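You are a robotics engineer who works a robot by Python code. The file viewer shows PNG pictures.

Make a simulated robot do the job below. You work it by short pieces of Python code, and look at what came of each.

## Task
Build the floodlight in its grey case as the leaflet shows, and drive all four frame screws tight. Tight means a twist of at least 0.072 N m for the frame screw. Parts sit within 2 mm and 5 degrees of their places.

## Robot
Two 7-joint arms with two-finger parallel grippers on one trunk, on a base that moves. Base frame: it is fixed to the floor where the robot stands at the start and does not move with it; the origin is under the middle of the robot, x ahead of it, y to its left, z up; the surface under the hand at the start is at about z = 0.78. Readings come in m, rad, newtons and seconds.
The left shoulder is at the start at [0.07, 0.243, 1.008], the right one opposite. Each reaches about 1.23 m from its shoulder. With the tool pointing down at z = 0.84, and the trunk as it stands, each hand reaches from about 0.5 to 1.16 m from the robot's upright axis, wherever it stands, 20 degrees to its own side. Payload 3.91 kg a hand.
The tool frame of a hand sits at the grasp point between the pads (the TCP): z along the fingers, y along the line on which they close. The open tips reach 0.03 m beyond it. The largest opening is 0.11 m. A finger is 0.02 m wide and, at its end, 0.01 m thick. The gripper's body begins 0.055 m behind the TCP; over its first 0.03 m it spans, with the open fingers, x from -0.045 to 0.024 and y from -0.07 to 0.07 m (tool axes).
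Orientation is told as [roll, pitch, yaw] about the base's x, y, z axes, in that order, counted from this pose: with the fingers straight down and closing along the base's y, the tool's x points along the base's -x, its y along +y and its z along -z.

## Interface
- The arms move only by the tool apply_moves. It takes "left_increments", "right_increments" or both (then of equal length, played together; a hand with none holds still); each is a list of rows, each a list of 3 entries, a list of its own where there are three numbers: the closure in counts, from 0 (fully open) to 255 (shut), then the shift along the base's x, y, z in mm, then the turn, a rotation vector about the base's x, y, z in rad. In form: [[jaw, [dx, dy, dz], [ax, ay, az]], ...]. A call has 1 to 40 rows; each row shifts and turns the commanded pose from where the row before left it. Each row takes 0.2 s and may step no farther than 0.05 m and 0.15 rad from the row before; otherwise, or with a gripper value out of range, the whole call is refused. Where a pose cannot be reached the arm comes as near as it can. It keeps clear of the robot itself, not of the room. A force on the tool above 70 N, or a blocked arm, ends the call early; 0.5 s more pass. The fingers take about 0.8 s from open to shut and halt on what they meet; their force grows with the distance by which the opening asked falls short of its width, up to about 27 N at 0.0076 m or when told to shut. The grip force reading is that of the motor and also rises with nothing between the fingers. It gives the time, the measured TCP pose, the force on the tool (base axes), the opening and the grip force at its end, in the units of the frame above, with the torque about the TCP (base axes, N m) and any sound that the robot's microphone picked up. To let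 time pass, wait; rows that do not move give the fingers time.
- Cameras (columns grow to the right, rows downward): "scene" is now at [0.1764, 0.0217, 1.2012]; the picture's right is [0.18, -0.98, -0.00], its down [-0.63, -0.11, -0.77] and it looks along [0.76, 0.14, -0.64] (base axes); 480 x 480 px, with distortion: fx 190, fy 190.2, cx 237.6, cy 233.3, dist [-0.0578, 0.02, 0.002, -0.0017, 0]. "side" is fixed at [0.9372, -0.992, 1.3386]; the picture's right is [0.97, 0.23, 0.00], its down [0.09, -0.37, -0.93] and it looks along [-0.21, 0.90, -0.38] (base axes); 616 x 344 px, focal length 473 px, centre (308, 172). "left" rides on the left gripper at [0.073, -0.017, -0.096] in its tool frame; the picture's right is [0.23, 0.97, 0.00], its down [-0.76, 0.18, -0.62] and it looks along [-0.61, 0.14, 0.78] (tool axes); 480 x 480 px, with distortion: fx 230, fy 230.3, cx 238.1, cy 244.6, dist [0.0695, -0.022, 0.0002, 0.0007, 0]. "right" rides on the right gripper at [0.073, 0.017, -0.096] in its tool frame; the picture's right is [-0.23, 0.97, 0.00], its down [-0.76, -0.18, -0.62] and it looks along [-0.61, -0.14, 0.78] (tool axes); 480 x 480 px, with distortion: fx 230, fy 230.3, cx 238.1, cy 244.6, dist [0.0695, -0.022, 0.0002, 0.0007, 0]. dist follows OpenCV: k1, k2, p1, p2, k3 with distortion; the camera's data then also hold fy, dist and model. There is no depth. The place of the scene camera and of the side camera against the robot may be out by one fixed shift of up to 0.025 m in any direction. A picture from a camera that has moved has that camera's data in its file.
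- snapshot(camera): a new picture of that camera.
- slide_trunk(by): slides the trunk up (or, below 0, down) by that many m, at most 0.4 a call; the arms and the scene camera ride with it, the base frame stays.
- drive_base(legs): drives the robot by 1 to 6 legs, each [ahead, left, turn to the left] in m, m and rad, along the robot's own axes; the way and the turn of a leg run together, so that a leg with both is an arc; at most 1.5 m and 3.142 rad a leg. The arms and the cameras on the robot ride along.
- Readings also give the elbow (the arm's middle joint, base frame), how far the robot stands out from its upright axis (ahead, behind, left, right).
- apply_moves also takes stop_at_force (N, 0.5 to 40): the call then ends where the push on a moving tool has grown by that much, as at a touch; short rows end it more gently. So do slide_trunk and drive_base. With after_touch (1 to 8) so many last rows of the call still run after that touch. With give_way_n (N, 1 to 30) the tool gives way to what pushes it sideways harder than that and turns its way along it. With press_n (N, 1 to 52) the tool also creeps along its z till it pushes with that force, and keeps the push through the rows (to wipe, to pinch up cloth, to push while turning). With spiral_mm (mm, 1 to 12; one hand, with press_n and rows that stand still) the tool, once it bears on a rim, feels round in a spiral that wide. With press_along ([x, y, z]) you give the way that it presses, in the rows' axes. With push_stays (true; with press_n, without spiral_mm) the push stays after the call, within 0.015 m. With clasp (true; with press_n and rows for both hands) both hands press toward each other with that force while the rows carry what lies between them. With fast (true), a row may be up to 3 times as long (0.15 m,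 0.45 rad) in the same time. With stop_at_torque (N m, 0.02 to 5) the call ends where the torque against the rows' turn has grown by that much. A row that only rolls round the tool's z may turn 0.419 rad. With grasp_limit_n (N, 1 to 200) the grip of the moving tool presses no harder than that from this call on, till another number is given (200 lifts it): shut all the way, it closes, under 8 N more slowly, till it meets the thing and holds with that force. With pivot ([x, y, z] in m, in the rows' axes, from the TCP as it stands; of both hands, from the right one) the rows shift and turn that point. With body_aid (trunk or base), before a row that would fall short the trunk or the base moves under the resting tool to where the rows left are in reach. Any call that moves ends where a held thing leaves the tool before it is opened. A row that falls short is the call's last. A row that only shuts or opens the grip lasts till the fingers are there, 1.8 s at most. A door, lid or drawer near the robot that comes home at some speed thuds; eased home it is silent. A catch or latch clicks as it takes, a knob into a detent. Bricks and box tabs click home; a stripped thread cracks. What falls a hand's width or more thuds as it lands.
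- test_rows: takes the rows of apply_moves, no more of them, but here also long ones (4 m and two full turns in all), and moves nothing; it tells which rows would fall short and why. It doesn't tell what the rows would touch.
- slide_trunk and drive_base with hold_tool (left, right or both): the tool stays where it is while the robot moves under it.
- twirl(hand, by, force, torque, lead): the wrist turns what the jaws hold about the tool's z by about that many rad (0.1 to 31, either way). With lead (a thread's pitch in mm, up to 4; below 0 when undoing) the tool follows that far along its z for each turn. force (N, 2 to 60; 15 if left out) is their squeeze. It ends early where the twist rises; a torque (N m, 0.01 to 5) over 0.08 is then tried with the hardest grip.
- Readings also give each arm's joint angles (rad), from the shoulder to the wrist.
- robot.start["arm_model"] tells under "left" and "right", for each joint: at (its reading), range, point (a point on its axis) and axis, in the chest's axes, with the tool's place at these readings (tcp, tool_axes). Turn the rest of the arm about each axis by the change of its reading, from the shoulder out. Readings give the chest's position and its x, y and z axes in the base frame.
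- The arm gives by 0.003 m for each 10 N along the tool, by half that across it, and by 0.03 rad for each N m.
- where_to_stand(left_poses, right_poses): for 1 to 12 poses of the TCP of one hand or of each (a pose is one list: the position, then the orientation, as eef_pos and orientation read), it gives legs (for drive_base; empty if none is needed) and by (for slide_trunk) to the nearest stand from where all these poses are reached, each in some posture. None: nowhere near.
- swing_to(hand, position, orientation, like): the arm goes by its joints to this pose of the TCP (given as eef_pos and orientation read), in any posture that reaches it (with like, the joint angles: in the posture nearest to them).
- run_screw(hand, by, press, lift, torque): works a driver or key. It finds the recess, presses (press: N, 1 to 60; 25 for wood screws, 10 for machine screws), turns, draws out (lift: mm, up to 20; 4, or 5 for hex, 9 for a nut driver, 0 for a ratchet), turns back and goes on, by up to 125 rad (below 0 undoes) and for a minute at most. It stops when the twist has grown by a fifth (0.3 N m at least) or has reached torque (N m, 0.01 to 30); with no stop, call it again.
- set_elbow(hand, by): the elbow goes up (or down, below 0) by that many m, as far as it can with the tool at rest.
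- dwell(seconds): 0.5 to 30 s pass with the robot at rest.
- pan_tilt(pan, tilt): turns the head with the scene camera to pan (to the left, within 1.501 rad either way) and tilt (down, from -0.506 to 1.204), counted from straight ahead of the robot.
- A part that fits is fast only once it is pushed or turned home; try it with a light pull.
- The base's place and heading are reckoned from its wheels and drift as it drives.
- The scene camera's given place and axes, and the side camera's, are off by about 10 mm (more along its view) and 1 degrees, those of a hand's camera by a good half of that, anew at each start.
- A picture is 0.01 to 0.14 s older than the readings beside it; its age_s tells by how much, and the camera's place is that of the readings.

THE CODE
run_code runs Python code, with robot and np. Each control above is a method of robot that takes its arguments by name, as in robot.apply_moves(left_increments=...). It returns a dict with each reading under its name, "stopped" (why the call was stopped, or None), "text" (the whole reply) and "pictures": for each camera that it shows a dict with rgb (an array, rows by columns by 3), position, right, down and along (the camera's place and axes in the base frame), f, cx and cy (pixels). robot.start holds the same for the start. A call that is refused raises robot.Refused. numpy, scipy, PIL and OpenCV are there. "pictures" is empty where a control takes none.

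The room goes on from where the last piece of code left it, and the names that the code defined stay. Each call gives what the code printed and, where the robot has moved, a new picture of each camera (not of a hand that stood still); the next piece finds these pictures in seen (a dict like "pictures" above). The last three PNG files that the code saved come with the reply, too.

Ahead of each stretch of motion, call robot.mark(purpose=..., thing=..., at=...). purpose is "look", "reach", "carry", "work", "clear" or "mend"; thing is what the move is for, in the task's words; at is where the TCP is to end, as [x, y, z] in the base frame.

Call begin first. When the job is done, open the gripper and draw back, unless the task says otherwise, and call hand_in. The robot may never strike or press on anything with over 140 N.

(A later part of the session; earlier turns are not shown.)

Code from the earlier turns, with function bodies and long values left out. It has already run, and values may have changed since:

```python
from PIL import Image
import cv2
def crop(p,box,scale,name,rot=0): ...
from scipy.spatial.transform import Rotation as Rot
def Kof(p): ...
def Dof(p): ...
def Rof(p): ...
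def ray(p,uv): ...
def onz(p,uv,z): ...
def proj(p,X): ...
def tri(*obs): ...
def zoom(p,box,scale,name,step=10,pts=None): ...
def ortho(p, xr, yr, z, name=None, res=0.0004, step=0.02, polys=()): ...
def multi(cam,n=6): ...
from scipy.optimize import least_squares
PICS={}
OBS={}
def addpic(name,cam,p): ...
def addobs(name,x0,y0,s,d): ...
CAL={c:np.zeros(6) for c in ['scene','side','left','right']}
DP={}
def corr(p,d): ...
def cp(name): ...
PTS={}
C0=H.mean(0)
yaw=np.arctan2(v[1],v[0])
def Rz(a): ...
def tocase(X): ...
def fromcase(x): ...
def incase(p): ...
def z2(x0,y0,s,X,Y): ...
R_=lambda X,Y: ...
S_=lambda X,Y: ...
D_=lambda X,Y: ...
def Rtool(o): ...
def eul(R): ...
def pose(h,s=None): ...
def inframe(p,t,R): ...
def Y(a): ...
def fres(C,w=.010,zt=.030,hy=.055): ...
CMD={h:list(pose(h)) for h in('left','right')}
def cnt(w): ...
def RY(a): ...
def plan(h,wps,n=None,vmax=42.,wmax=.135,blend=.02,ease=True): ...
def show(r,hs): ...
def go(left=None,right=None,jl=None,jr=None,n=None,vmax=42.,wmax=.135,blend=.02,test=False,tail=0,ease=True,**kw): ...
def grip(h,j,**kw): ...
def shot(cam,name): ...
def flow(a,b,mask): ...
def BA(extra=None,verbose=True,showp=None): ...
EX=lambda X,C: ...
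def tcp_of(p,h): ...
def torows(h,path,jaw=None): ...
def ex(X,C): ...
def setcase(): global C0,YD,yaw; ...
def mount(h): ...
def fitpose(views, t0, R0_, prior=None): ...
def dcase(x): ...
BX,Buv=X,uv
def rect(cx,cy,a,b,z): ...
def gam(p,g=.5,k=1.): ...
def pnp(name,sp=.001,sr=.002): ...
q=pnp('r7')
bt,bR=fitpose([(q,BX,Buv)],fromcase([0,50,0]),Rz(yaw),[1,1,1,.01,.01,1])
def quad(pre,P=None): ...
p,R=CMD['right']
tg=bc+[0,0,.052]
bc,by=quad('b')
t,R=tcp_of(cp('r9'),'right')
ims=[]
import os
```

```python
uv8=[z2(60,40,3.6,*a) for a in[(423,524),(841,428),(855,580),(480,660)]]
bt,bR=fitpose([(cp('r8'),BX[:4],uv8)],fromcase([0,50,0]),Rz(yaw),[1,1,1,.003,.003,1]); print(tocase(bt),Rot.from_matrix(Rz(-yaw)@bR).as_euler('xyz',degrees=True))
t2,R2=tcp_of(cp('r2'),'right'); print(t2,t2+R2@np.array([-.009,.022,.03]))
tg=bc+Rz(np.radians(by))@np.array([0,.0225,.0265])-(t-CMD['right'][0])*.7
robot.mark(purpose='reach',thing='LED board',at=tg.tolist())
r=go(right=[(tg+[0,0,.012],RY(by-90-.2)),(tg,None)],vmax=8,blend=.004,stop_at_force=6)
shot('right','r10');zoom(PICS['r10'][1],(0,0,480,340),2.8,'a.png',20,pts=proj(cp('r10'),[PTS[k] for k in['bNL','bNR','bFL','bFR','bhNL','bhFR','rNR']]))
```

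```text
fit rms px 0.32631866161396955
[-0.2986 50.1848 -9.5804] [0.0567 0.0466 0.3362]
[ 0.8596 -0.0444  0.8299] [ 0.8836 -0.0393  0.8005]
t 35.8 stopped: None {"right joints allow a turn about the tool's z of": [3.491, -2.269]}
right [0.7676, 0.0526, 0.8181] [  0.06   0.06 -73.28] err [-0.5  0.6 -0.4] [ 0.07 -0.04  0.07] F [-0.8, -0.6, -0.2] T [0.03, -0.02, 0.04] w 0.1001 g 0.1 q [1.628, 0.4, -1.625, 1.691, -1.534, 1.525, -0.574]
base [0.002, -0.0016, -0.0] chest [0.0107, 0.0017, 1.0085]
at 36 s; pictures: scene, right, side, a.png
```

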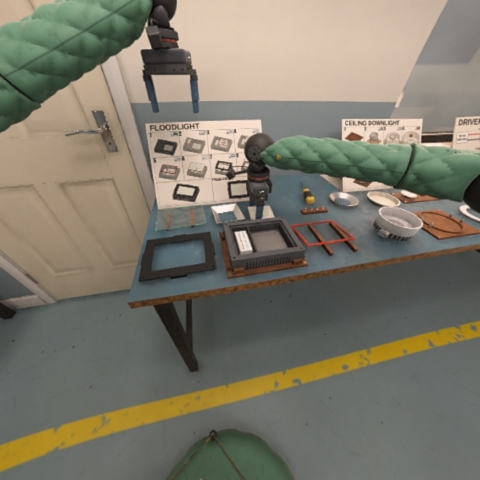

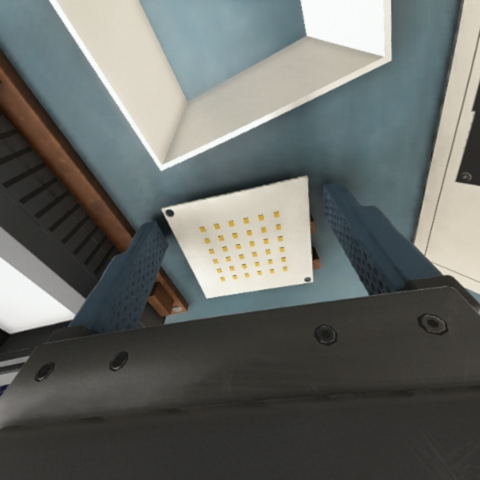

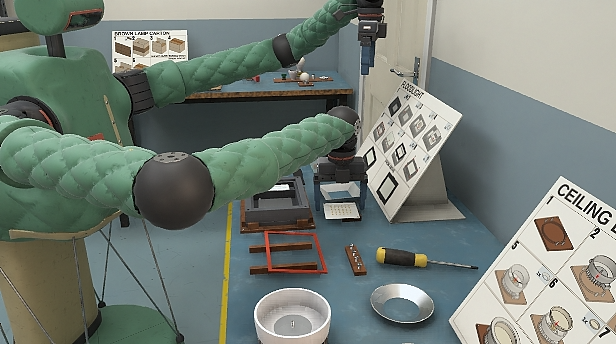

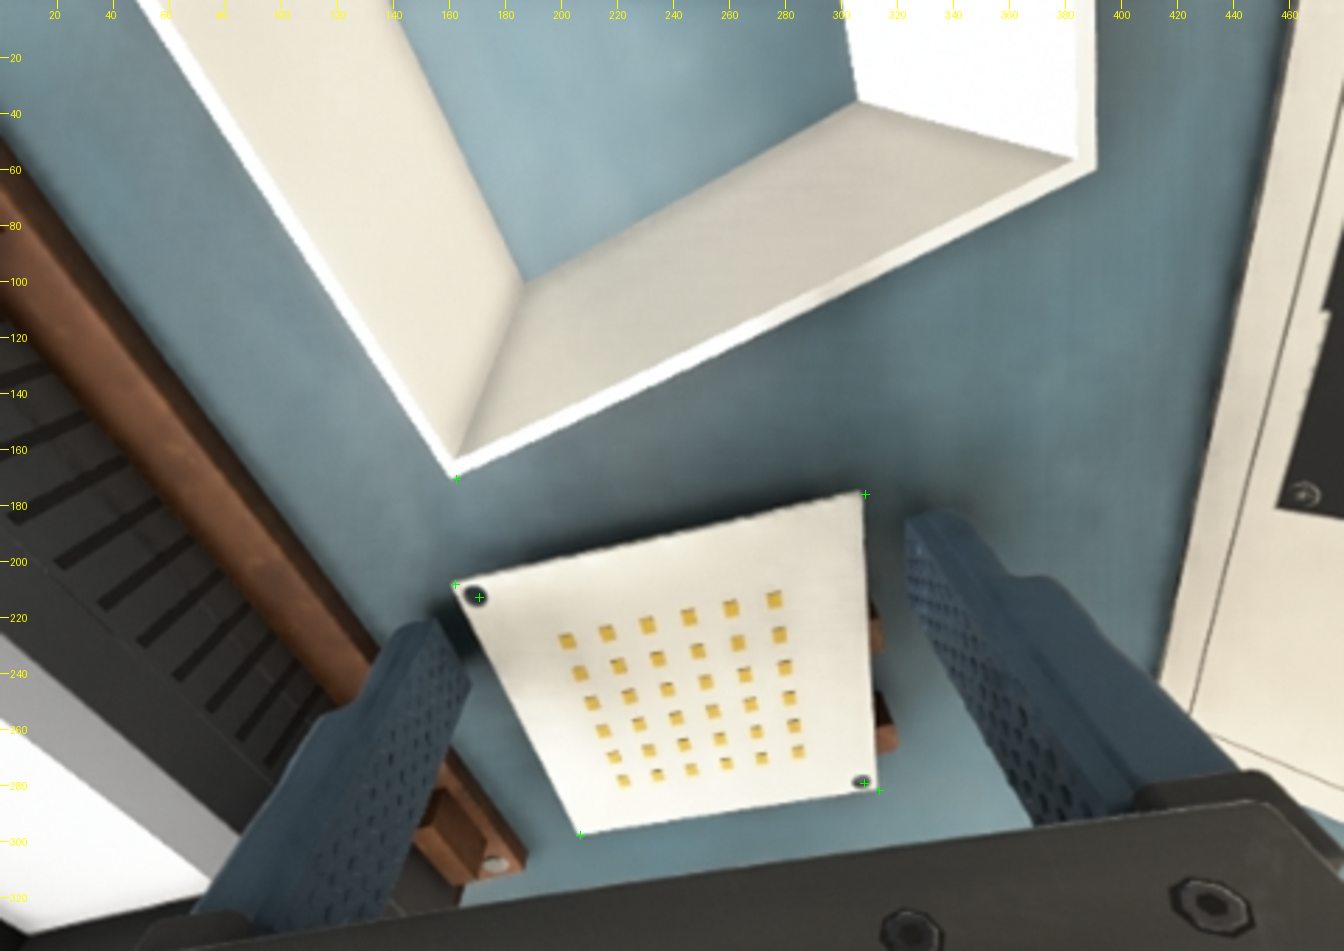

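```python
addobs('r10',0,0,2.8,dict(bNL=(451,583),bFL=(862,490),bFR=(877,789),bNR=(580,834),bhNL=(475.5,596),bhFR=(861.5,782),rNR=(451,479),rFR=(1097,169),jFR=(495,864)))
q=pnp('r10'); t,R=tcp_of(q,'right'); print((t-bc)@Rz(np.radians(by))*1000)
r=grip('right',255)
assert .078<r['right_width']<.084
shot('right','r11')
tg=fromcase([0,-25+22.5,36]); p=CMD['right'][0]
robot.mark(purpose='carry',thing='LED board',at=tg.tolist())
go(right=[([p[0],p[1],.88],None),([.70,.035,.892],RY(YD-91)),(tg+[0,0,.024],RY(YD-90)),(tg,None)],vmax=30,blend=.015)
shot('right','r12');zoom(gam(PICS['r12'][1],.8),(60,40,420,320),3.6,'a.png',20)
```

```text
r10 pnp [ 0.5 -0.4  0.2 -4.2  0.5 -0.1] {'bNL': 0.2, 'bFL': 1.4, 'bFR': 0.1, 'bNR': 0.7, 'bhNL': 0.1, 'bhFR': 0.1, 'rNR': 0.4, 'rFR': 0.9, 'jFR': 0.3}
[ 0.0468 22.5057 25.9401]
t 36.9 stopped: None {'left_mean force': [0.03, 0.19, -0.29], 'right_mean force': [-0.01, 0.62, -0.19], "right joints allow a turn about the tool's z of": [3.491, -2.269]}
right [0.768, 0.0523, 0.8179] [ -0.11   0.17 -72.99] err [-0.1  0.3 -0.6] [0.13 0.16 0.36] F [-0.4, 0.9, -0.4] T [0.05, 0.03, 0.04] w 0.0809 g 27.7 q [1.628, 0.4, -1.625, 1.688, -1.529, 1.529, -0.581]
base [0.002, -0.0016, -0.0] chest [0.0107, 0.0019, 1.0085]
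t 39.5 stopped: None {"right joints allow a turn about the tool's z of": [3.316, -2.618]}
right [0.608, 0.0168, 0.8642] [  0.11  -0.11 -69.16] err [-1.2  0.5  0.8] [-0.07 -0.15 -0.15] F [0.1, -0.2, -0.9] T [0.0, -0.03, -0.01] w 0.0809 g 26.8 q [1.681, 0.531, -1.581, 2.087, -1.478, 1.562, -0.379]
base [0.002, -0.0016, -0.0] chest [0.0101, 0.0012, 1.0086]
at 39 s; pictures: scene, right, side, a.png
```

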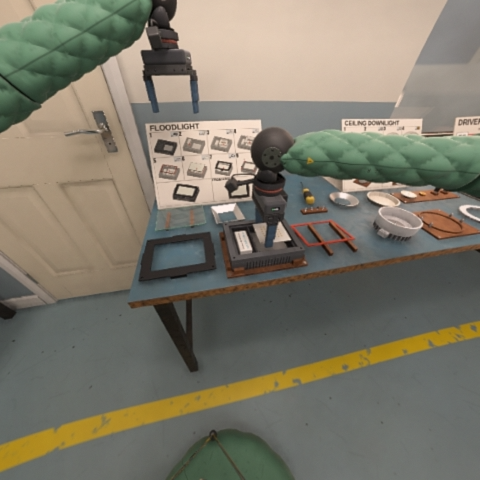

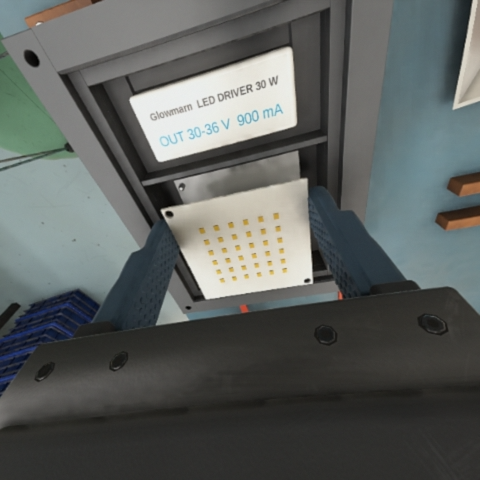

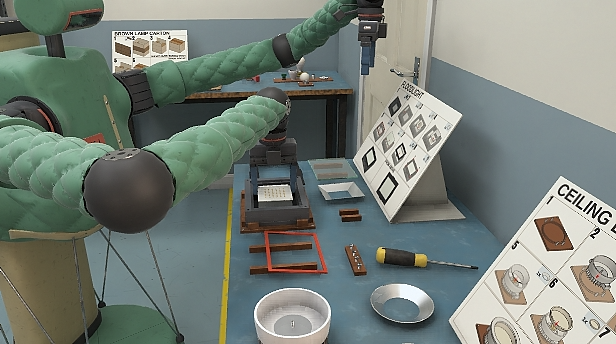

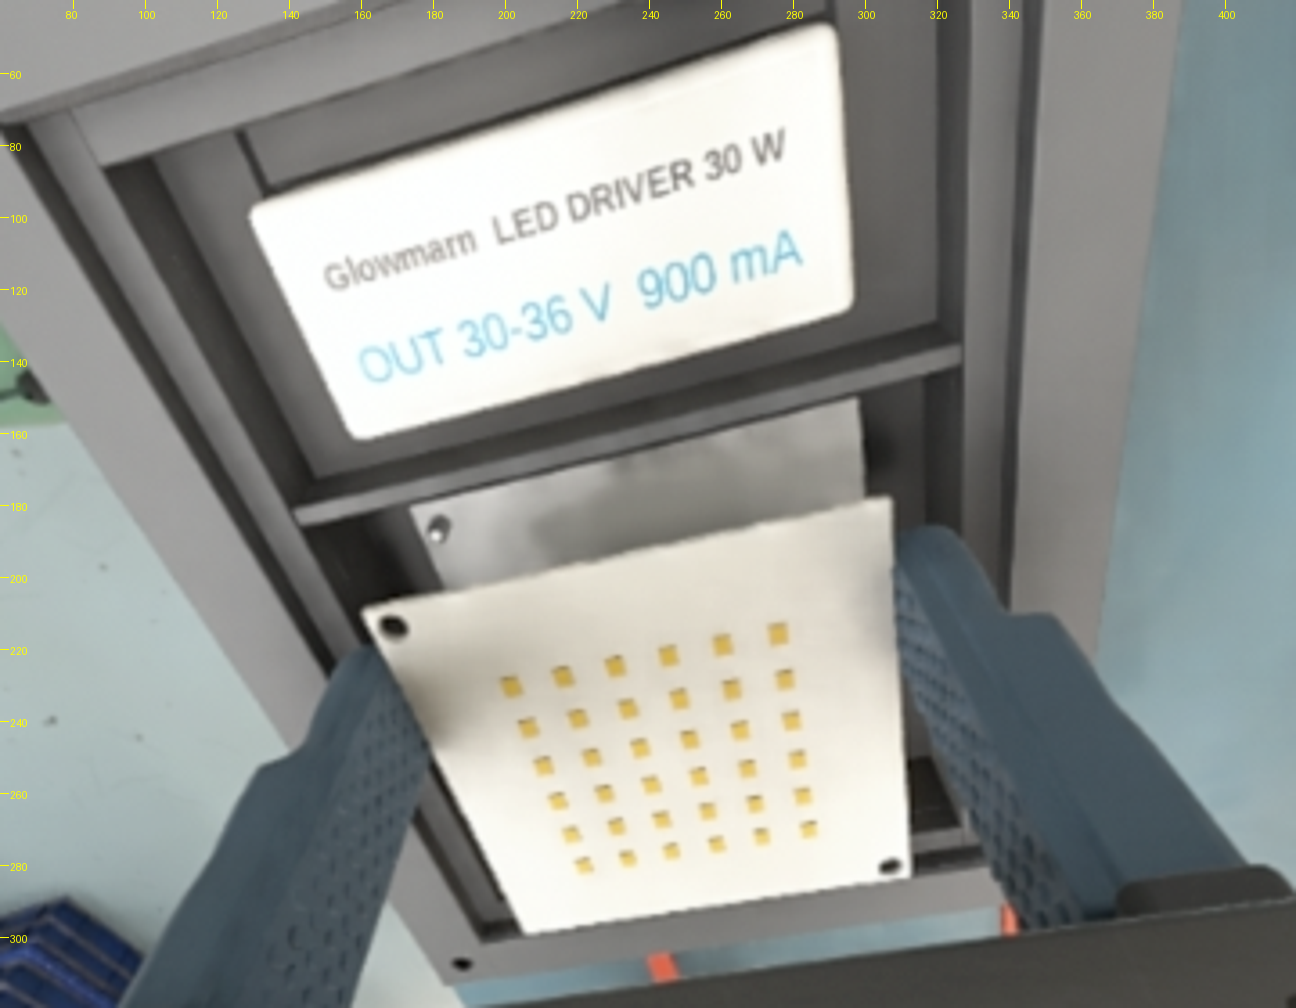

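```python
from scipy import ndimage as ndi
def blob(p,uv,rad,dark=True,chan=None):
    g=p['rgb'].astype(float); g=g.mean(2) if chan is None else chan(g)
    if not dark: g=-g
    S=6; u0,v0=uv; us=np.arange(-rad*S,rad*S+1)/S
    U,V=np.meshgrid(u0+us,v0+us); I=ndi.map_coordinates(g,[V,U],order=3,mode='nearest'); rr=np.hypot(U-u0,V-v0)
    J=np.where(rr<rad*.5,I,1e9); i=np.unravel_index(J.argmin(),J.shape); bg=np.median(I[(rr>rad*.7)&(rr<rad)])
    lab,_=ndi.label(I<(I[i]*.45+bg*.55)); m=lab==lab[i]
    return np.array([U[m].mean(),V[m].mean()]),np.sqrt(m.sum()/np.pi)/S
def autoh(name,keys,dia=.0055):
    q=cp(name)
    for k in keys:
        uv=proj(q,PTS[k])[0]; d=(PTS[k]-q['position'])@q['along']; rad=int(max(4,dia/d*q['f']*1.0+2))
        if d<0 or min(uv)<rad*.6 or max(uv)>480-rad*.6: print(k,'out'); continue
        b,rr=blob(q,uv,rad); b,rr=blob(q,b,rad); OBS[(name,k)]=b; print(k,np.round(b,1),np.round(b-uv,1),round(rr,1))
autoh('r12',['hNL','hNR'])
addobs('r12',60,40,3.6,dict(iNL=(102,168),pNL=(408,507),pFL=(858,397),cNR=(481,944)))
BA(EX,showp=('h',));setcase()
for k in sorted(PTS):
    if k[0] in 'pci': print(k,np.round(tocase(PTS[k]),1))
q=cp('r12')
LX=np.array([[-41,41,0],[41,41,0],[41,-41,0],[-41,-41,0],[-37.4,37.4,0],[37.4,-37.4,0]])/1000
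Luv=[z2(60,40,3.6,*a) for a in[(361,608),(891,496),(911,877),(526,935),(393.5,627),(889.5,865.5)]]
lt,lR=fitpose([(q,LX,Luv)],fromcase([0,-25,10]),Rz(yaw)); print(tocase(lt),Rot.from_matrix(Rz(-yaw)@lR).as_euler('xyz',degrees=True))
G=np.array([[i*9.1,j*9.1,.6] for i in np.arange(-2.5,3) for j in np.arange(-2.5,3)])/1000
def leds(q,t,R): return np.array([blob(q,blob(q,uv,6,chan=lambda g:g[...,2])[0],6,chan=lambda g:g[...,2])[0] for uv in proj(q,G@R.T+t)])
g9=np.array([onz(cp('r9'),uv,bc[2]+.0005) for uv in leds(cp('r9'),bc,Rz(np.radians(by)))]); g9=(g9-bc)@Rz(np.radians(by)); print(g9.mean(0)*1000,(g9[:,:2]*G[:,:2]).sum(0)/(G[:,:2]**2).sum(0)*9.1)
Guv=leds(q,lt,lR)
lt,lR=fitpose([(q,LX,Luv),(q,G,Guv)],lt,lR); print(tocase(lt),Rot.from_matrix(Rz(-yaw)@lR).as_euler('xyz',degrees=True))
t,R=tcp_of(q,'right'); print(tocase(t),np.degrees(eul(R)),(t-CMD['right'][0])*1000)
zoom(PICS['r12'][1],(165,170,200,205),25,'a.png',20,pts=proj(q,fromcase([[-37.4,12.4,z] for z in(-24.4,-20)])))
```

```text
hNL [31.3 58.1] [3.1 2.5] 7.6
hNR [187.9 307.3] [0.9 0.3] 2.1
left0 rms 0.29 [] [-1.1 -0.1  0.   0.7 -1.  -0.9]
r1 rms 0.09 [] [ 0.4  0.4  0.  -1.8  0.2 -0.4]
r10 rms 0.20 [] [ 0.6  0.1  0.1 -1.2  0.1  0.7]
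r12 rms 0.16 [] [-0.4 -0.3 -0.6 -0.2 -1.9  1.3]
r2 rms 0.10 [] [-0.2 -0.1  0.1 -0.1  0.7 -0.5]
r3 rms 0.09 [] [ 0.6 -1.5 -0.2  1.8  1.1  0.3]
r5 rms 0.21 [] [ 0.2  0.6  0.4 -0.8  1.2  0.1]
r6 rms 0.17 [] [-0.4  0.3  0.1 -0.1  0.5  0. ]
r7 rms 0.12 [] [ 0.   0.4 -0.7  0.6  0.3 -0.6]
r8 rms 0.19 [] [ 0.1  0.1 -0.3  0.8 -2.6 -0.6]
r9 rms 0.21 [] [-0.1 -0.9  0.4  0.6 -0.2  0.3]
right0 rms 0.19 [] [-0.2 -0.6 -0.4  1.3  0.2 -0.4]
scene0 rms 0.34 [('glFR', [-0.9, -1.0]), ('jNL', [-0.3, -0.9])] [ 0.   0.   0.  -0.1  0.2  0.1]
side0 rms 0.27 [] [ 0.   0.  -0.  -0.  -0.2 -0. ]
scene [14.   8.1 44.  -6.8 10.1  5.5] +- [1.8 1.9 1.6 3.4 3.4 2.8]
side [  9.   21.8 -12.6  -0.5  -9.3  -0.6] +- [2.6 2.4 2.5 2.7 2.9 2.9]
left [-3.7 -0.1 12.1  2.9  1.9 -8.1] +- [0.4 0.4 0.4 2.8 2.7 2.1]
right [ 0.2 -3.3  4.4 -0.2 -3.1  1.1] +- [0.3 0.3 0.4 1.6 1.6 1.5]
hFL [639.7 124.3 827.5] [0.4 0.3 0.6]
hFR [702.5 -39.1 827.5] [0.5 0.5 0.6]
hNL [514.3  76.1 827.5] [0.5 0.5 0.6]
hNR [576.9 -86.9 827.6] [0.4 0.5 0.6]
case [0.6083 0.0186 0.8275] 20.988667732370057 0.13439918387271366 0.1748410749387825
cFL [60.2 80.8 -0.3]
cFR [ 60.  -81.5  -0.3]
cNL [-60.2  81.    0.1]
cNR [-60.4 -81.    0.1]
iFL [54.1 74.1 -6. ]
iFR [ 54.4 -74.   -7.3]
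iNL [-53.7  74.2  -6.1]
iNR [-54.2 -73.7  -6.3]
pFL [ 42.2  17.  -24.7]
pFR [ 42.  -67.  -24.6]
pNL [-42.   17.  -24.8]
pNR [-42.2 -67.2 -24.8]
fit rms px 0.3265467565113857
[ -1.5397 -26.0616  10.999 ] [-0.3952  0.0963 -0.4961]
[-0.0019 -0.2215  0.5   ] [9.0608 9.0219]
fit rms px 0.2456495991944995
[ -1.6247 -26.5196  10.6346] [-0.0718 -0.1393 -0.421 ]
[-0.9467 -3.4764 35.8419] [  0.1056  -0.1272 -69.3226] [-0.5241 -1.2589 -0.0584]
at 39 s; pictures: a.png
```

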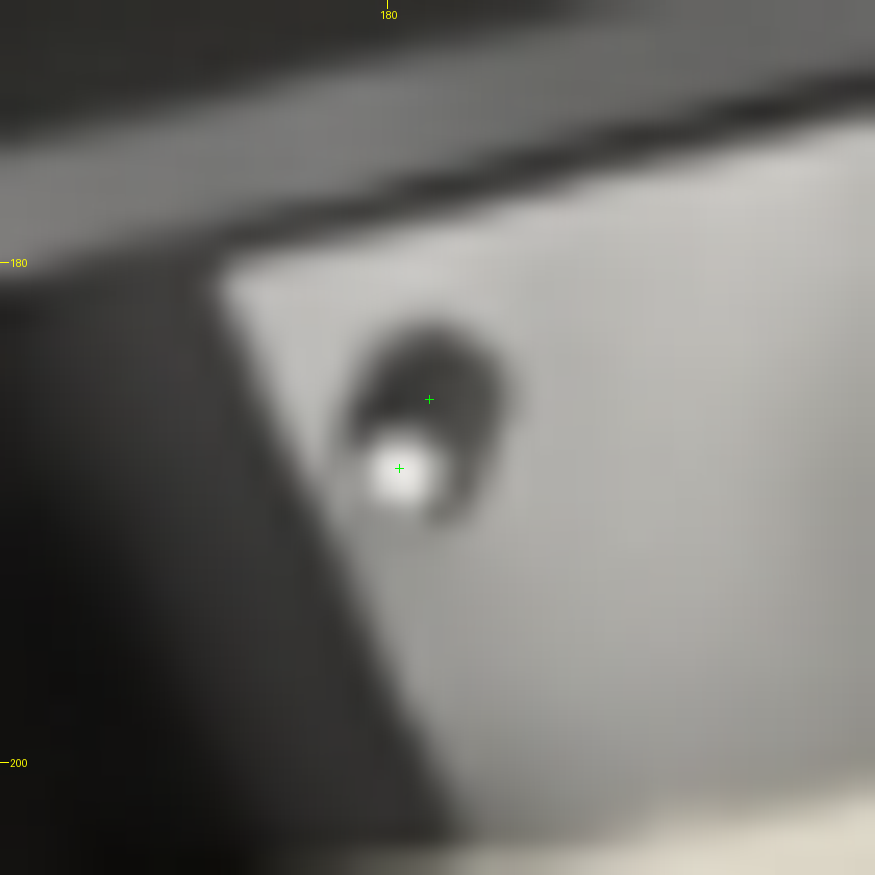

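```python
def about(h,c,dR,d):
    p,R=CMD[h]; return c+dR@(p-c)+d, dR@R
p2,R2=about('right',lt,Rz(np.radians(.42)),dcase([1.55,1.3,-25.5]))
robot.mark(purpose='carry',thing='LED board',at=p2.tolist())
r=go(right=[(p2+[0,0,.019],R2),(p2,None)],vmax=5,blend=.003,stop_at_force=4)
shot('right','r13');zoom(gam(PICS['r13'][1],.8),(0,0,480,340),2.8,'a.png',20)
```

```text
t 41.5 stopped: None {"right joints allow a turn about the tool's z of": [3.316, -2.443]}
right [0.609, 0.0176, 0.8381] [ -0.06  -0.23 -68.53] err [-1.  -0.4  0.2] [-0.23 -0.03  0.06] F [-0.2, -0.3, -0.6] T [0.01, 0.01, 0.01] w 0.0809 g 26.5 q [1.653, 0.525, -1.6, 2.086, -1.515, 1.546, -0.386]
base [0.002, -0.0016, -0.0] chest [0.0101, 0.0013, 1.0085]
at 42 s; pictures: scene, right, side, a.png
```

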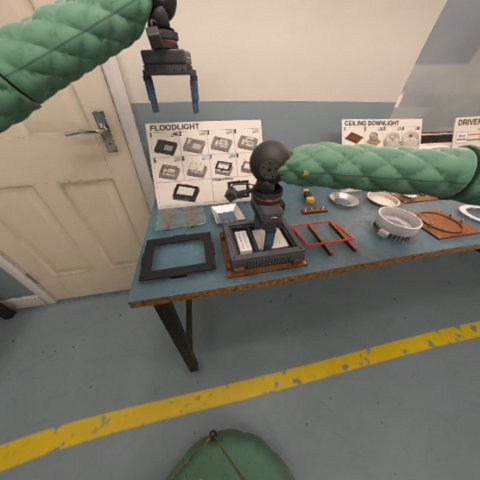

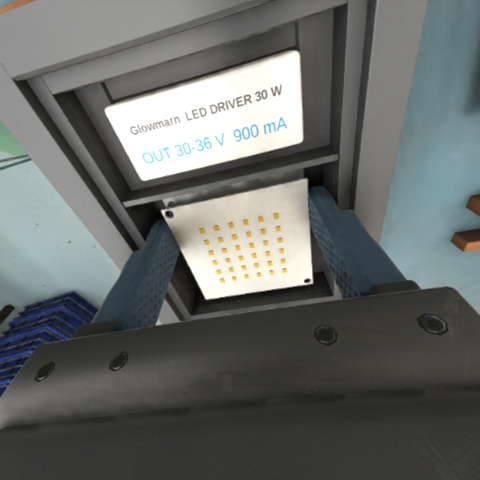

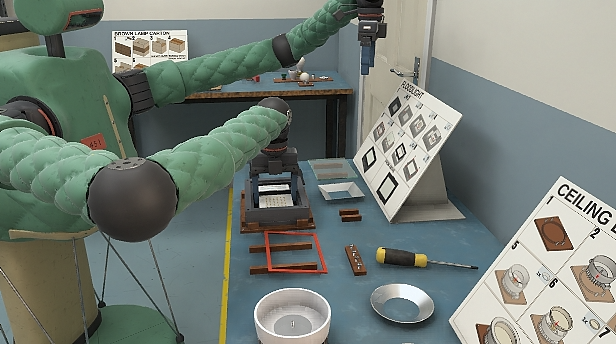

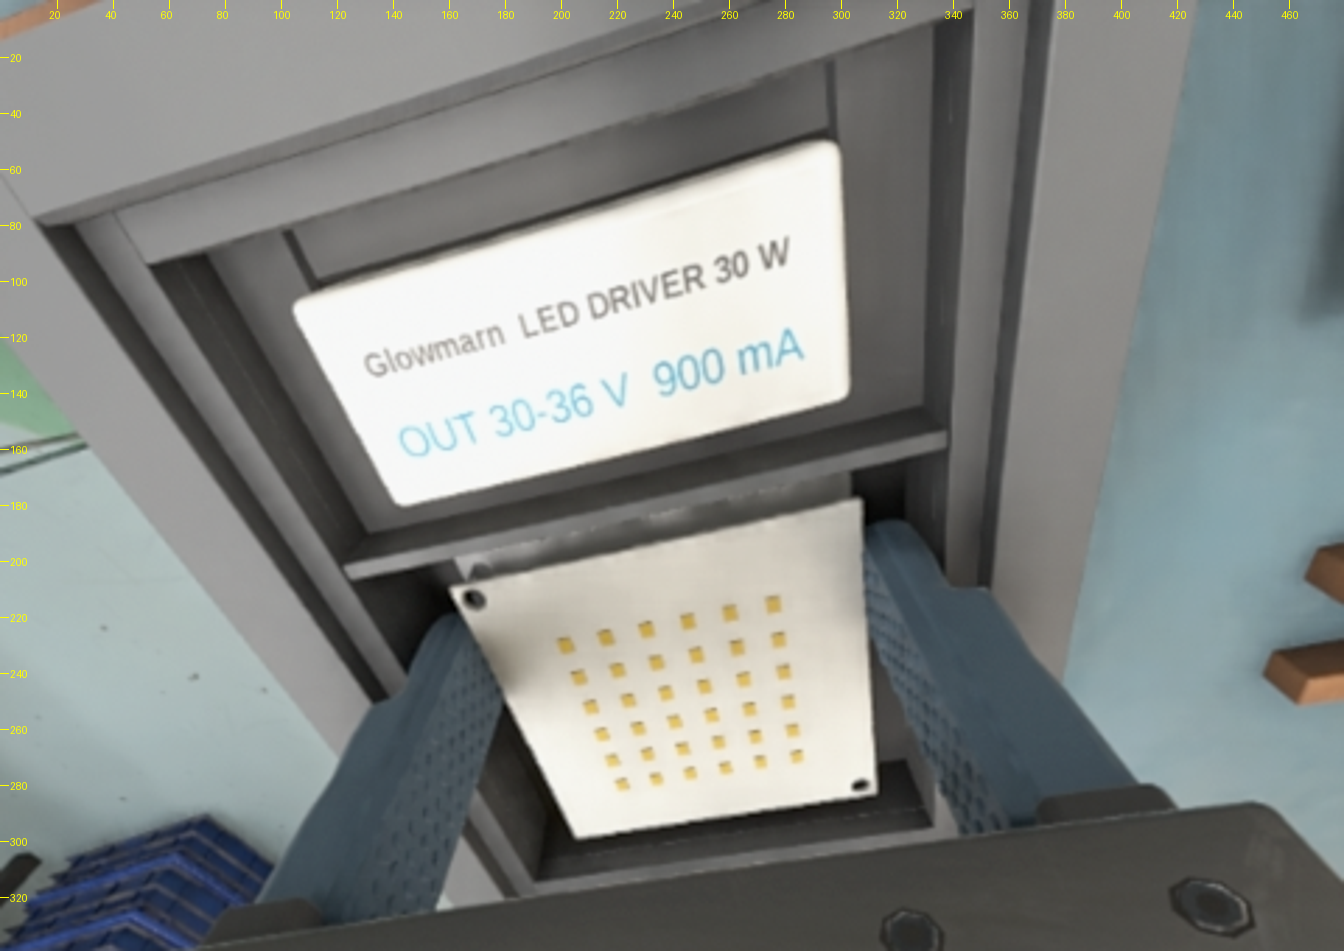

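```python
MODEL={}
for k,(sx,sy) in dict(NL=(-1,1),NR=(-1,-1),FL=(1,1),FR=(1,-1)).items():
    MODEL['h'+k]=[67.15*sx,87.4*sy,0]; MODEL['c'+k]=[60.25*sx,81*sy,0]; MODEL['i'+k]=[54.05*sx,74.05*sy,-6.2]; MODEL['p'+k]=[42.1*sx,-25+42*sy,-24.7]
def usemodel():
    for k in MODEL: PTS[k]=fromcase(MODEL[k])
usemodel()
addobs('r13',0,0,2.8,dict(cNL=(35,218),iNL=(148,265),iFL=(974,7),iNR=(536,882),iFR=(932,826)))
q=pnp('r13')
lt,lR=fitpose([(q,LX,Luv),(q,G*[.995,.992,1]+[0,-.0002,0],Guv)],fromcase([0,-25,-15]),lR); e=tocase(lt); a=Rot.from_matrix(Rz(-yaw)@lR).as_euler('xyz',degrees=True); print(e,a)
print([tocase(onz(q,z2(0,0,2.8,*b),C0[2]-.0062)) for b in((352,580),(947,446))])
assert abs(e[0])<1.5 and abs(e[1]+25)<1.5
p2,R2=about('right',lt,Rz(np.radians(-a[2])),dcase([-e[0],-25-e[1],-8.5]))
robot.mark(purpose='carry',thing='LED board',at=p2.tolist())
r=go(right=[(p2+[0,0,.008],R2),(p2,None)],vmax=1.5,blend=.0005,stop_at_force=4)
shot('right','r14');zoom(gam(PICS['r14'][1],.8),(100,130,360,330),5,'a.png',20)
```

```text
r13 pnp [ 0.6 -0.  -0.1 -2.  -0.9  3.3] {'cNL': 0.4, 'iNL': 0.6, 'iFL': 0.2, 'iNR': 0.2, 'iFR': 0.8}
fit rms px 0.1597306255820695
[  0.5007 -25.7102 -13.5876] [-0.4731 -0.0361  0.1119]
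[array([-53.5897,  24.2719,  -6.2   ]), array([53.697 , 24.5863, -6.2   ])]
t 43.1 stopped: stopped in row 6 (right hand): the force on the tool changed by as much as was asked; the commanded pose now lies on the row's line, as far along as the tool got {"right joints allow a turn about the tool's z of": [3.316, -2.443], 'stopped in row 6 (right hand)': "the force on the tool changed by as much as was asked; the commanded pose now lies on the row's line, as far along as the tool got"}
right [0.6094, 0.0193, 0.8367] [ -0.06  -0.11 -68.53] err [0. 0. 0.] [0. 0. 0.] F [-0.4, 0.9, 1.7] T [0.04, 0.07, -0.04] w 0.0809 g 26.7 q [1.648, 0.525, -1.602, 2.084, -1.52, 1.545, -0.386]
base [0.002, -0.0016, -0.0] chest [0.01, 0.0013, 1.0085]
at 43 s; pictures: scene, side, a.png
```

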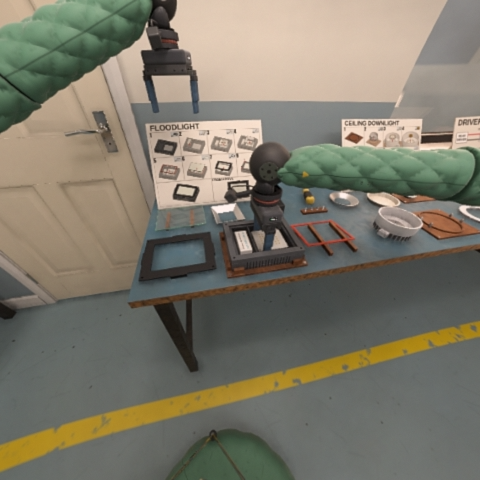

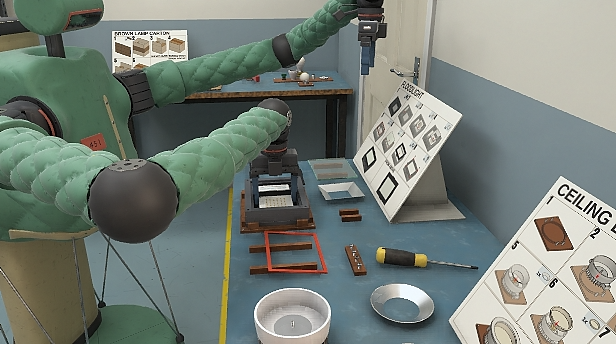

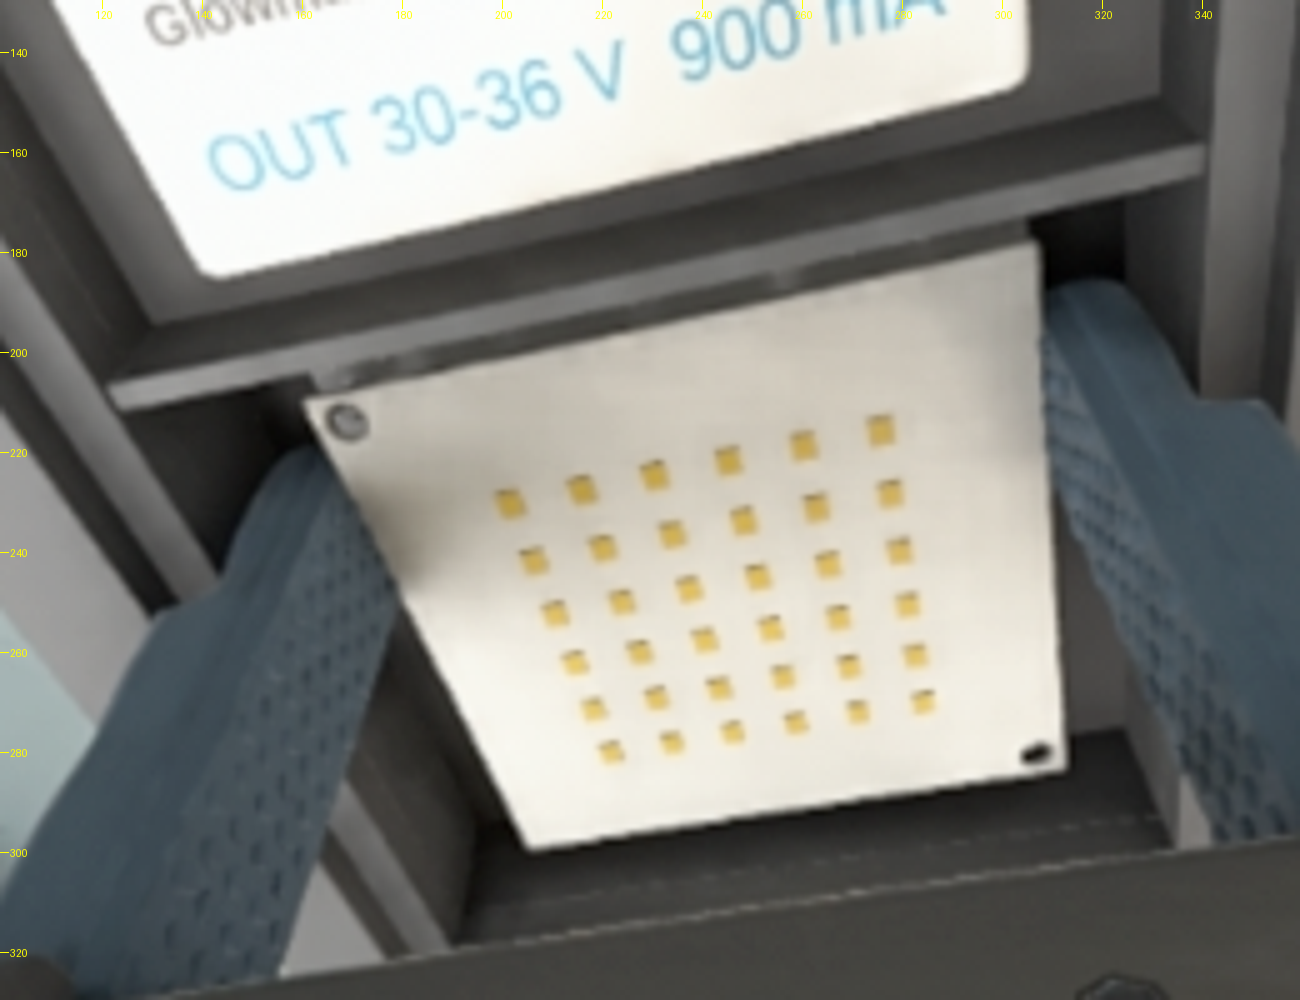

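```python
def edgepts(q,segs,rng=3.,ds=.004,mask=None,chan=None,thr=1.2):
    g=q['rgb'].astype(float); g=g.mean(2) if chan is None else chan(g); out=[]
    for si,sg in enumerate(segs):
        a,b=np.array(sg[0]),np.array(sg[1]); pol=sg[2] if len(sg)>2 else 0; L=np.linalg.norm(b-a); d=(b-a)/L
        for s in np.arange(.003,L-.002,ds):
            X=a+d*s; c=(X-q['position'])@Rof(q)
            if c[2]<.02 or np.hypot(c[0],c[1])/c[2]>1.5: continue
            uv,uv2=proj(q,[X,X+d*.001]); t=(uv2-uv)/np.linalg.norm(uv2-uv); n=np.array([-t[1],t[0]])
            if min(uv)<4 or uv[0]>g.shape[1]-5 or uv[1]>g.shape[0]-5: continue
            if mask is not None and mask[int(uv[1]+.5),int(uv[0]+.5)]: continue
            ss=np.arange(-rng-1,rng+1.01,.125)
            pr=np.mean([ndi.map_coordinates(g,[uv[1]+ss*n[1]+k*t[1],uv[0]+ss*n[0]+k*t[0]],order=1) for k in(-2,-1,0,1,2)],0)
            gr=ndi.gaussian_filter1d(pr,4,order=1)*8; gr=(np.abs(gr) if pol==0 else gr*pol)[8:-8]; i=gr.argmax()
            if gr[i]<thr or i==0 or i==len(gr)-1: continue
            out.append((si,X,d,uv+n*ss[8:-8][i],n))
    return out
def eres(q,E,T=None):
    X=np.array([e[1] for e in E]); D=np.array([e[2] for e in E]); X2=X+D*.001
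    if T is not None: X=T(X);X2=T(X2)
    a=proj(q,X);b=proj(q,X2); t=(b-a)/np.linalg.norm(b-a,axis=1)[:,None]; m=np.array([e[3] for e in E])-a
    return m[:,1]*t[:,0]-m[:,0]*t[:,1]
def loop(P,pol=0): return [(P[i],P[(i+1)%len(P)],pol) for i in range(len(P))]
def hullmask(q,pts,m=None,grow=3):
    m=np.zeros(q['rgb'].shape[:2],'u1') if m is None else m
    h=cv2.convexHull(np.round(proj(q,pts)).astype('i4')); cv2.fillConvexPoly(m,h,1); cv2.polylines(m,[h],True,1,grow*2); return m
def handmask(h,w):
    q=mount(h); m=np.zeros((480,480),'u1')
    for s in(-1,1): hullmask(q,[[x,s*(w/2+y),z] for x in(-.01,.01) for (y,z) in((0,.031),(.011,.031),(.016,.003),(.016,-.05),(0,-.05))],m)
    a,b=(343,283) if h=='right' else (268,342)
    cv2.fillConvexPoly(m,np.array([[0,a-6],[480,b-6],[480,480],[0,480]]),1); return m
def casesegs(inner=True):
    S=loop(fromcase(rect(0,0,60.25,81,0)))+loop(fromcase(rect(0,0,OUT[0],OUT[1],0)))
    if inner: S+=loop(fromcase(rect(0,0,54.05,74.05,-6.2)))+[tuple(fromcase([[-54,24.4,-6.2],[54,24.4,-6.2]]))]
    return S
OUT=[74.6,95.0]
for n in('r5','r7','r8'):
    q=cp(n); E=edgepts(q,casesegs(),2.5,mask=handmask('right',.08)); rr=eres(q,E); si=np.array([e[0] for e in E])
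    print(n,{int(i):np.round(np.median([tocase(onz(q,e[3],e[1][2]))-tocase(e[1]) for e in E if e[0]==i],0)[1-i%2],2).item() for i in np.unique(si)})
def casefit(name,mask,inner=True,rngs=(4,2),segs=None):
    c,p=PICS[name]; ks=[k for (n,k) in OBS if n==name and k in PTS]
    for rg in rngs:
        E=edgepts(cp(name),casesegs(inner) if segs is None else segs,rg,mask=mask)
        def f(d):
            q=corr(p,CAL[c]+d); r=[eres(q,E)/.5,d/np.array([.001]*3+[.002]*3)]
            if ks: r.append(((proj(q,[PTS[k] for k in ks])-np.array([OBS[(name,k)] for k in ks]))/.25).ravel())
            return np.concatenate(r)
        DP[name]=least_squares(f,DP.get(name,np.zeros(6)),x_scale=.001,loss='cauchy',f_scale=1.5).x
    print(name,len(E),'med',np.median(abs(eres(cp(name),E))).round(2),np.round(DP[name]*1000,1)); return cp(name)
G2=G*[.995,.992,1]+[0,-.0002,0]
m=handmask('right',.081); cv2.fillConvexPoly(m,np.array(Luv[:4]).astype('i4'),1)
for n in('r13','r14'):
    q=casefit(n,m); guv=np.array([blob(q,blob(q,uv,6,chan=lambda g:g[...,2])[0],6,chan=lambda g:g[...,2])[0] for uv in Guv])
    lt,lR=fitpose([(q,G2,guv)],fromcase([0,-25,-15]),lR); e=tocase(lt); a=Rot.from_matrix(Rz(-yaw)@lR).as_euler('xyz',degrees=True); print(e,a,tocase(tcp_of(q,'right')[0]),tocase(LX[4:]@lR.T+lt))
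```

```text
r5 {0: 0.0, 1: 0.0, 3: -0.0, 4: 0.24, 5: 0.24, 7: -0.73, 8: 0.0, 9: 0.22, 10: -0.1, 11: -0.14, 12: -2.02}
r7 {0: -0.06, 1: 0.05, 3: 0.0, 4: 0.25, 5: 0.55, 7: -0.43, 8: 0.07, 9: 0.21, 11: -0.11, 12: 0.66}
r8 {0: 0.2, 1: 0.07, 3: 0.06, 4: 0.45, 5: 0.64, 7: -1.46, 8: 0.31, 9: 0.21, 10: 0.2, 11: -0.18, 12: 0.68}
r13 193 med 0.24 [ 0.7 -0.   0.4  0.9 -0.9  3.4]
fit rms px 0.05353159325600605
[  0.5599 -26.0257 -14.6059] [-0.3099 -0.1043  0.166 ] [ 1.063  -2.9791 10.7588] [[-36.9478  11.2652 -14.8762]
 [ 38.0677 -63.3167 -14.3356]]
r14 188 med 0.24 [-0.6  0.7  0.4  0.2 -2.5  3. ]
fit rms px 0.05498085235840995
[  0.4217 -24.944  -18.0755] [-0.2381 -0.0695  0.1933] [ 0.9355 -1.968   7.3096] [[-37.104   12.3293 -18.2762]
 [ 37.9474 -62.2174 -17.8747]]
at 43 s; pictures: none, as the robot has not moved
```

```python
robot.mark(purpose='clear',thing='LED board',at=CMD['right'][0].tolist())
grip('right',cnt(85))
shot('right','r15');zoom(gam(PICS['r15'][1],.8),(100,130,360,330),5,'a.png',20)
q=casefit('r15',m); guv=leds(q,fromcase([0,-25,-22.7]),Rz(yaw))
lt,lR=fitpose([(q,G2,guv)],fromcase([0,-25,-22]),lR); e=tocase(lt); a=Rot.from_matrix(Rz(-yaw)@lR).as_euler('xyz',degrees=True); print(e,a,tocase(tcp_of(q,'right')[0]))
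```

```text
t 43.9 stopped: None {'left_mean force': [0.28, 0.12, 0.24], 'right_mean force': [-0.16, 0.28, 1.0], "right joints allow a turn about the tool's z of": [3.316, -2.443]}
right [0.6094, 0.0193, 0.8363] [ -0.06  -0.06 -68.64] err [ 0.   0.  -0.4] [ 0.05  0.02 -0.11] F [-0.2, 0.4, -0.4] T [-0.01, 0.01, 0.0] w 0.085 g 0.1 q [1.648, 0.524, -1.602, 2.084, -1.518, 1.545, -0.386]
base [0.002, -0.0016, -0.0] chest [0.0101, 0.0013, 1.0085]
r15 185 med 0.28 [-0.7  0.8  0.7  1.  -3.9  2.2]
fit rms px 0.06463372049835382
[ -0.3759 -25.1885 -24.0944] [-0.0823  0.1054 -0.3675] [ 0.6825 -2.089   6.6654]
at 44 s; pictures: scene, right, side, a.png
```

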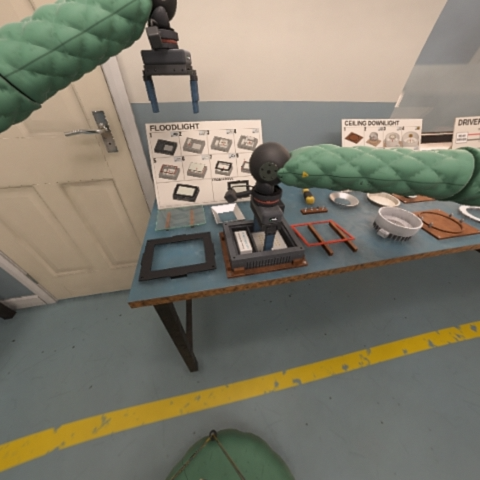

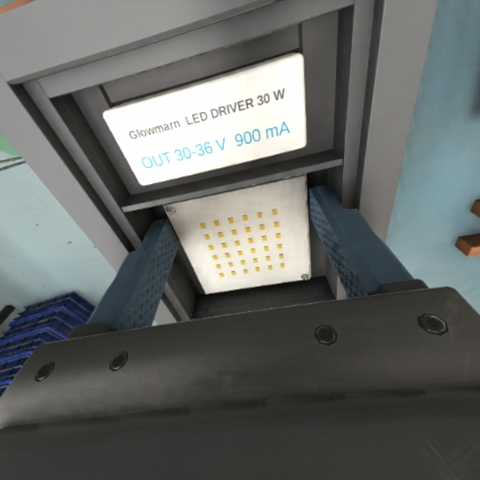

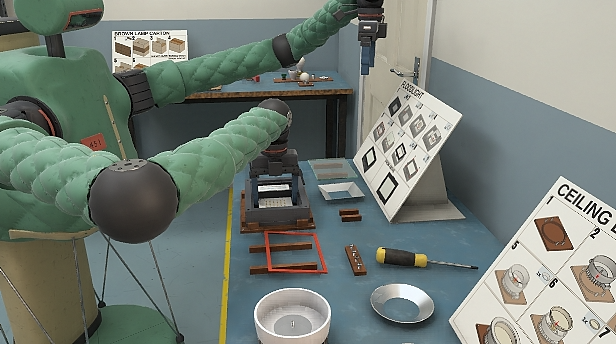

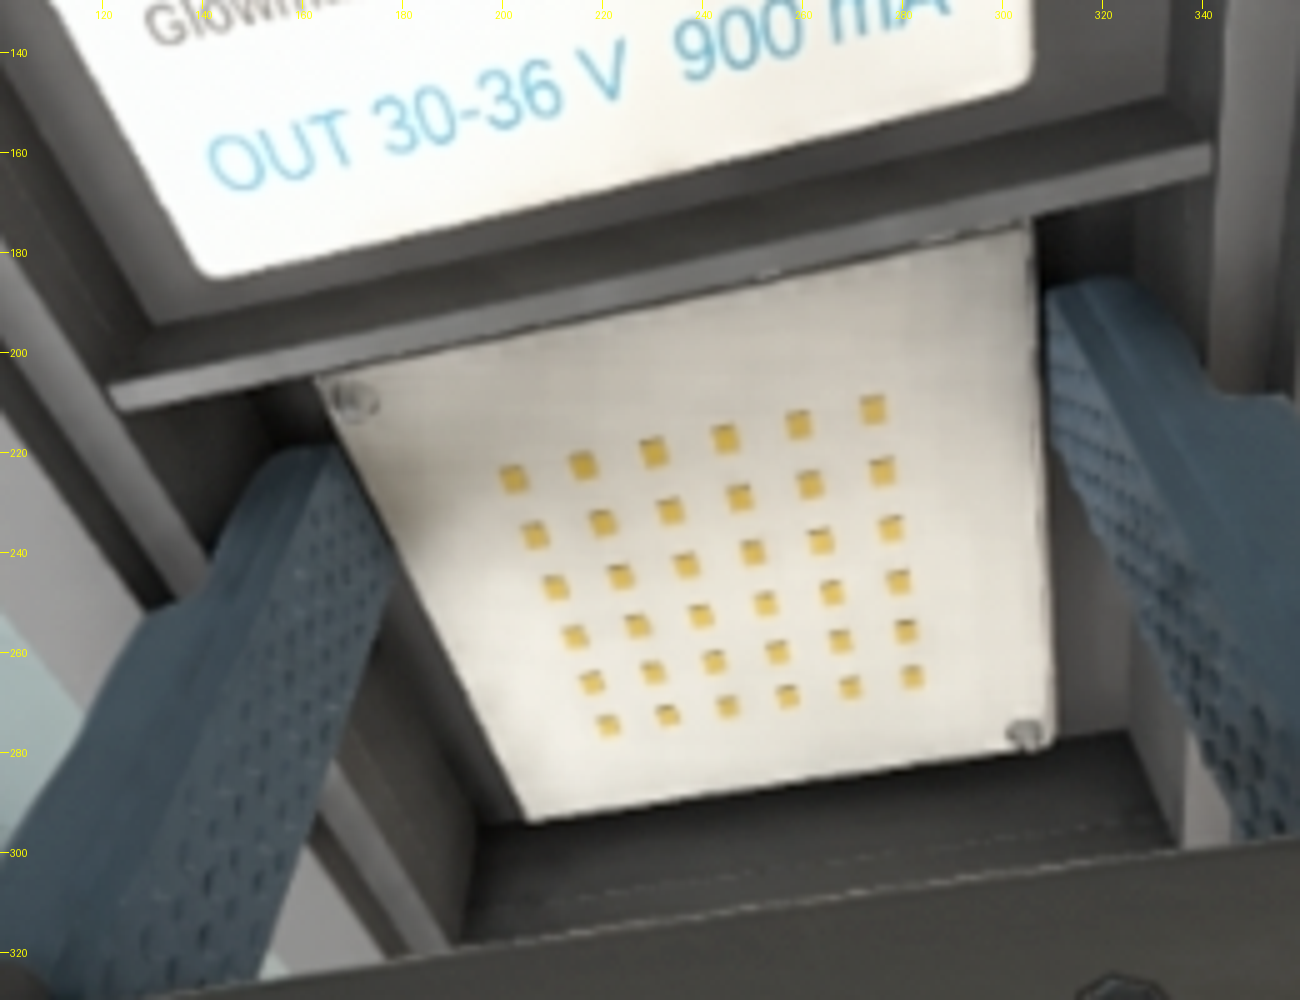

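```python
rc,ry=quad('r'); gc,gy=quad('g')
gx=(PTS['gFL']+PTS['gFR']-PTS['gNL']-PTS['gNR']); gx/=np.linalg.norm(gx); gtilt=np.degrees(np.arcsin(-gx[2])); print(gtilt,[PTS['g'+k] for k in('NL','NR','FL','FR')])
gR=Rz(np.radians(gy))@Rot.from_euler('y',gtilt,degrees=True).as_matrix()
gp=(PTS['gNL']+PTS['gNR'])/2+gx*.003
p,R=CMD['right']
robot.mark(purpose='clear',thing='LED board',at=(p+[0,0,.05]).tolist())
go(right=[(p+[0,0,.045],None)],vmax=22)
shot('right','r16')
tl=rc+[0,0,.065]; tr=gp+gR[:,2]*.075
robot.mark(purpose='reach',thing='reflector',at=tl.tolist())
go(left=[(tl+[-.005,.03,.08],RY(ry-3)),(tl,RY(ry))],right=[([.63,-.08,.90],None),(tr+[0,.01,.015],gR@RY(-90)),(tr,None)],jr=cnt(26),vmax=36)
shot('left','l1');shot('right','r17')
zoom(PICS['l1'][1],(0,0,480,340),2.8,'a.png',20);zoom(PICS['r17'][1],(0,0,480,340),2.8,'b.png',20);zoom(PICS['r16'][1],(0,0,480,340),2.8,'c.png',20)
```

```text
r [0.7526 0.1466 0.792 ] 26.932653428735076 106.66690027901177 96.93871313577002
g [ 0.7096 -0.1695  0.7857] 21.643453877823912 118.93983951263802 159.6034672277393
7.464417237658753 [array([ 0.625 , -0.1173,  0.7941]), array([ 0.6846, -0.2653,  0.7927]), array([ 0.7354, -0.0734,  0.7776]), array([ 0.7935, -0.2221,  0.7783])]
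t 45.1 stopped: None {"right joints allow a turn about the tool's z of": [4.014, -2.443]}
right [0.6096, 0.0195, 0.8817] [ -0.06  -0.06 -68.64] err [ 0.2  0.2 -0. ] [ 0.05  0.02 -0.11] F [0.2, -0.9, 0.6] T [0.0, 0.01, 0.02] w 0.085 g 0.1 q [1.691, 0.524, -1.557, 2.073, -1.454, 1.587, -0.393]
base [0.002, -0.0016, -0.0] chest [0.01, 0.0013, 1.0085]
t 48.6 stopped: None {"left joints allow a turn about the tool's z of": [4.538, -1.396], "right joints allow a turn about the tool's z of": [3.84, -2.094]}
left [0.751, 0.1471, 0.8579] [ 0.06 -0.11 26.81] err [-1.6  0.5  0.9] [ 0.1  -0.08 -0.12] F [0.6, 0.1, -1.0] T [0.03, 0.01, 0.02] w 0.11 g 0.1 q [1.679, 0.742, -1.618, 1.869, 1.642, -1.569, 1.592]
right [0.6665, -0.1876, 0.8659] [ -7.33   0.57 -68.64] err [-0.1 -1.  -1.5] [ 0.58  0.09 -0.28] F [-0.3, 0.9, -0.6] T [-0.01, 0.01, 0.01] w 0.0266 g 0.1 q [1.663, 0.852, -1.574, 2.026, -1.398, 1.682, -0.763]
base [0.002, -0.0016, -0.0] chest [0.0096, 0.0007, 1.008]
at 49 s; pictures: scene, right, left, side, a.png, b.png, c.png
```

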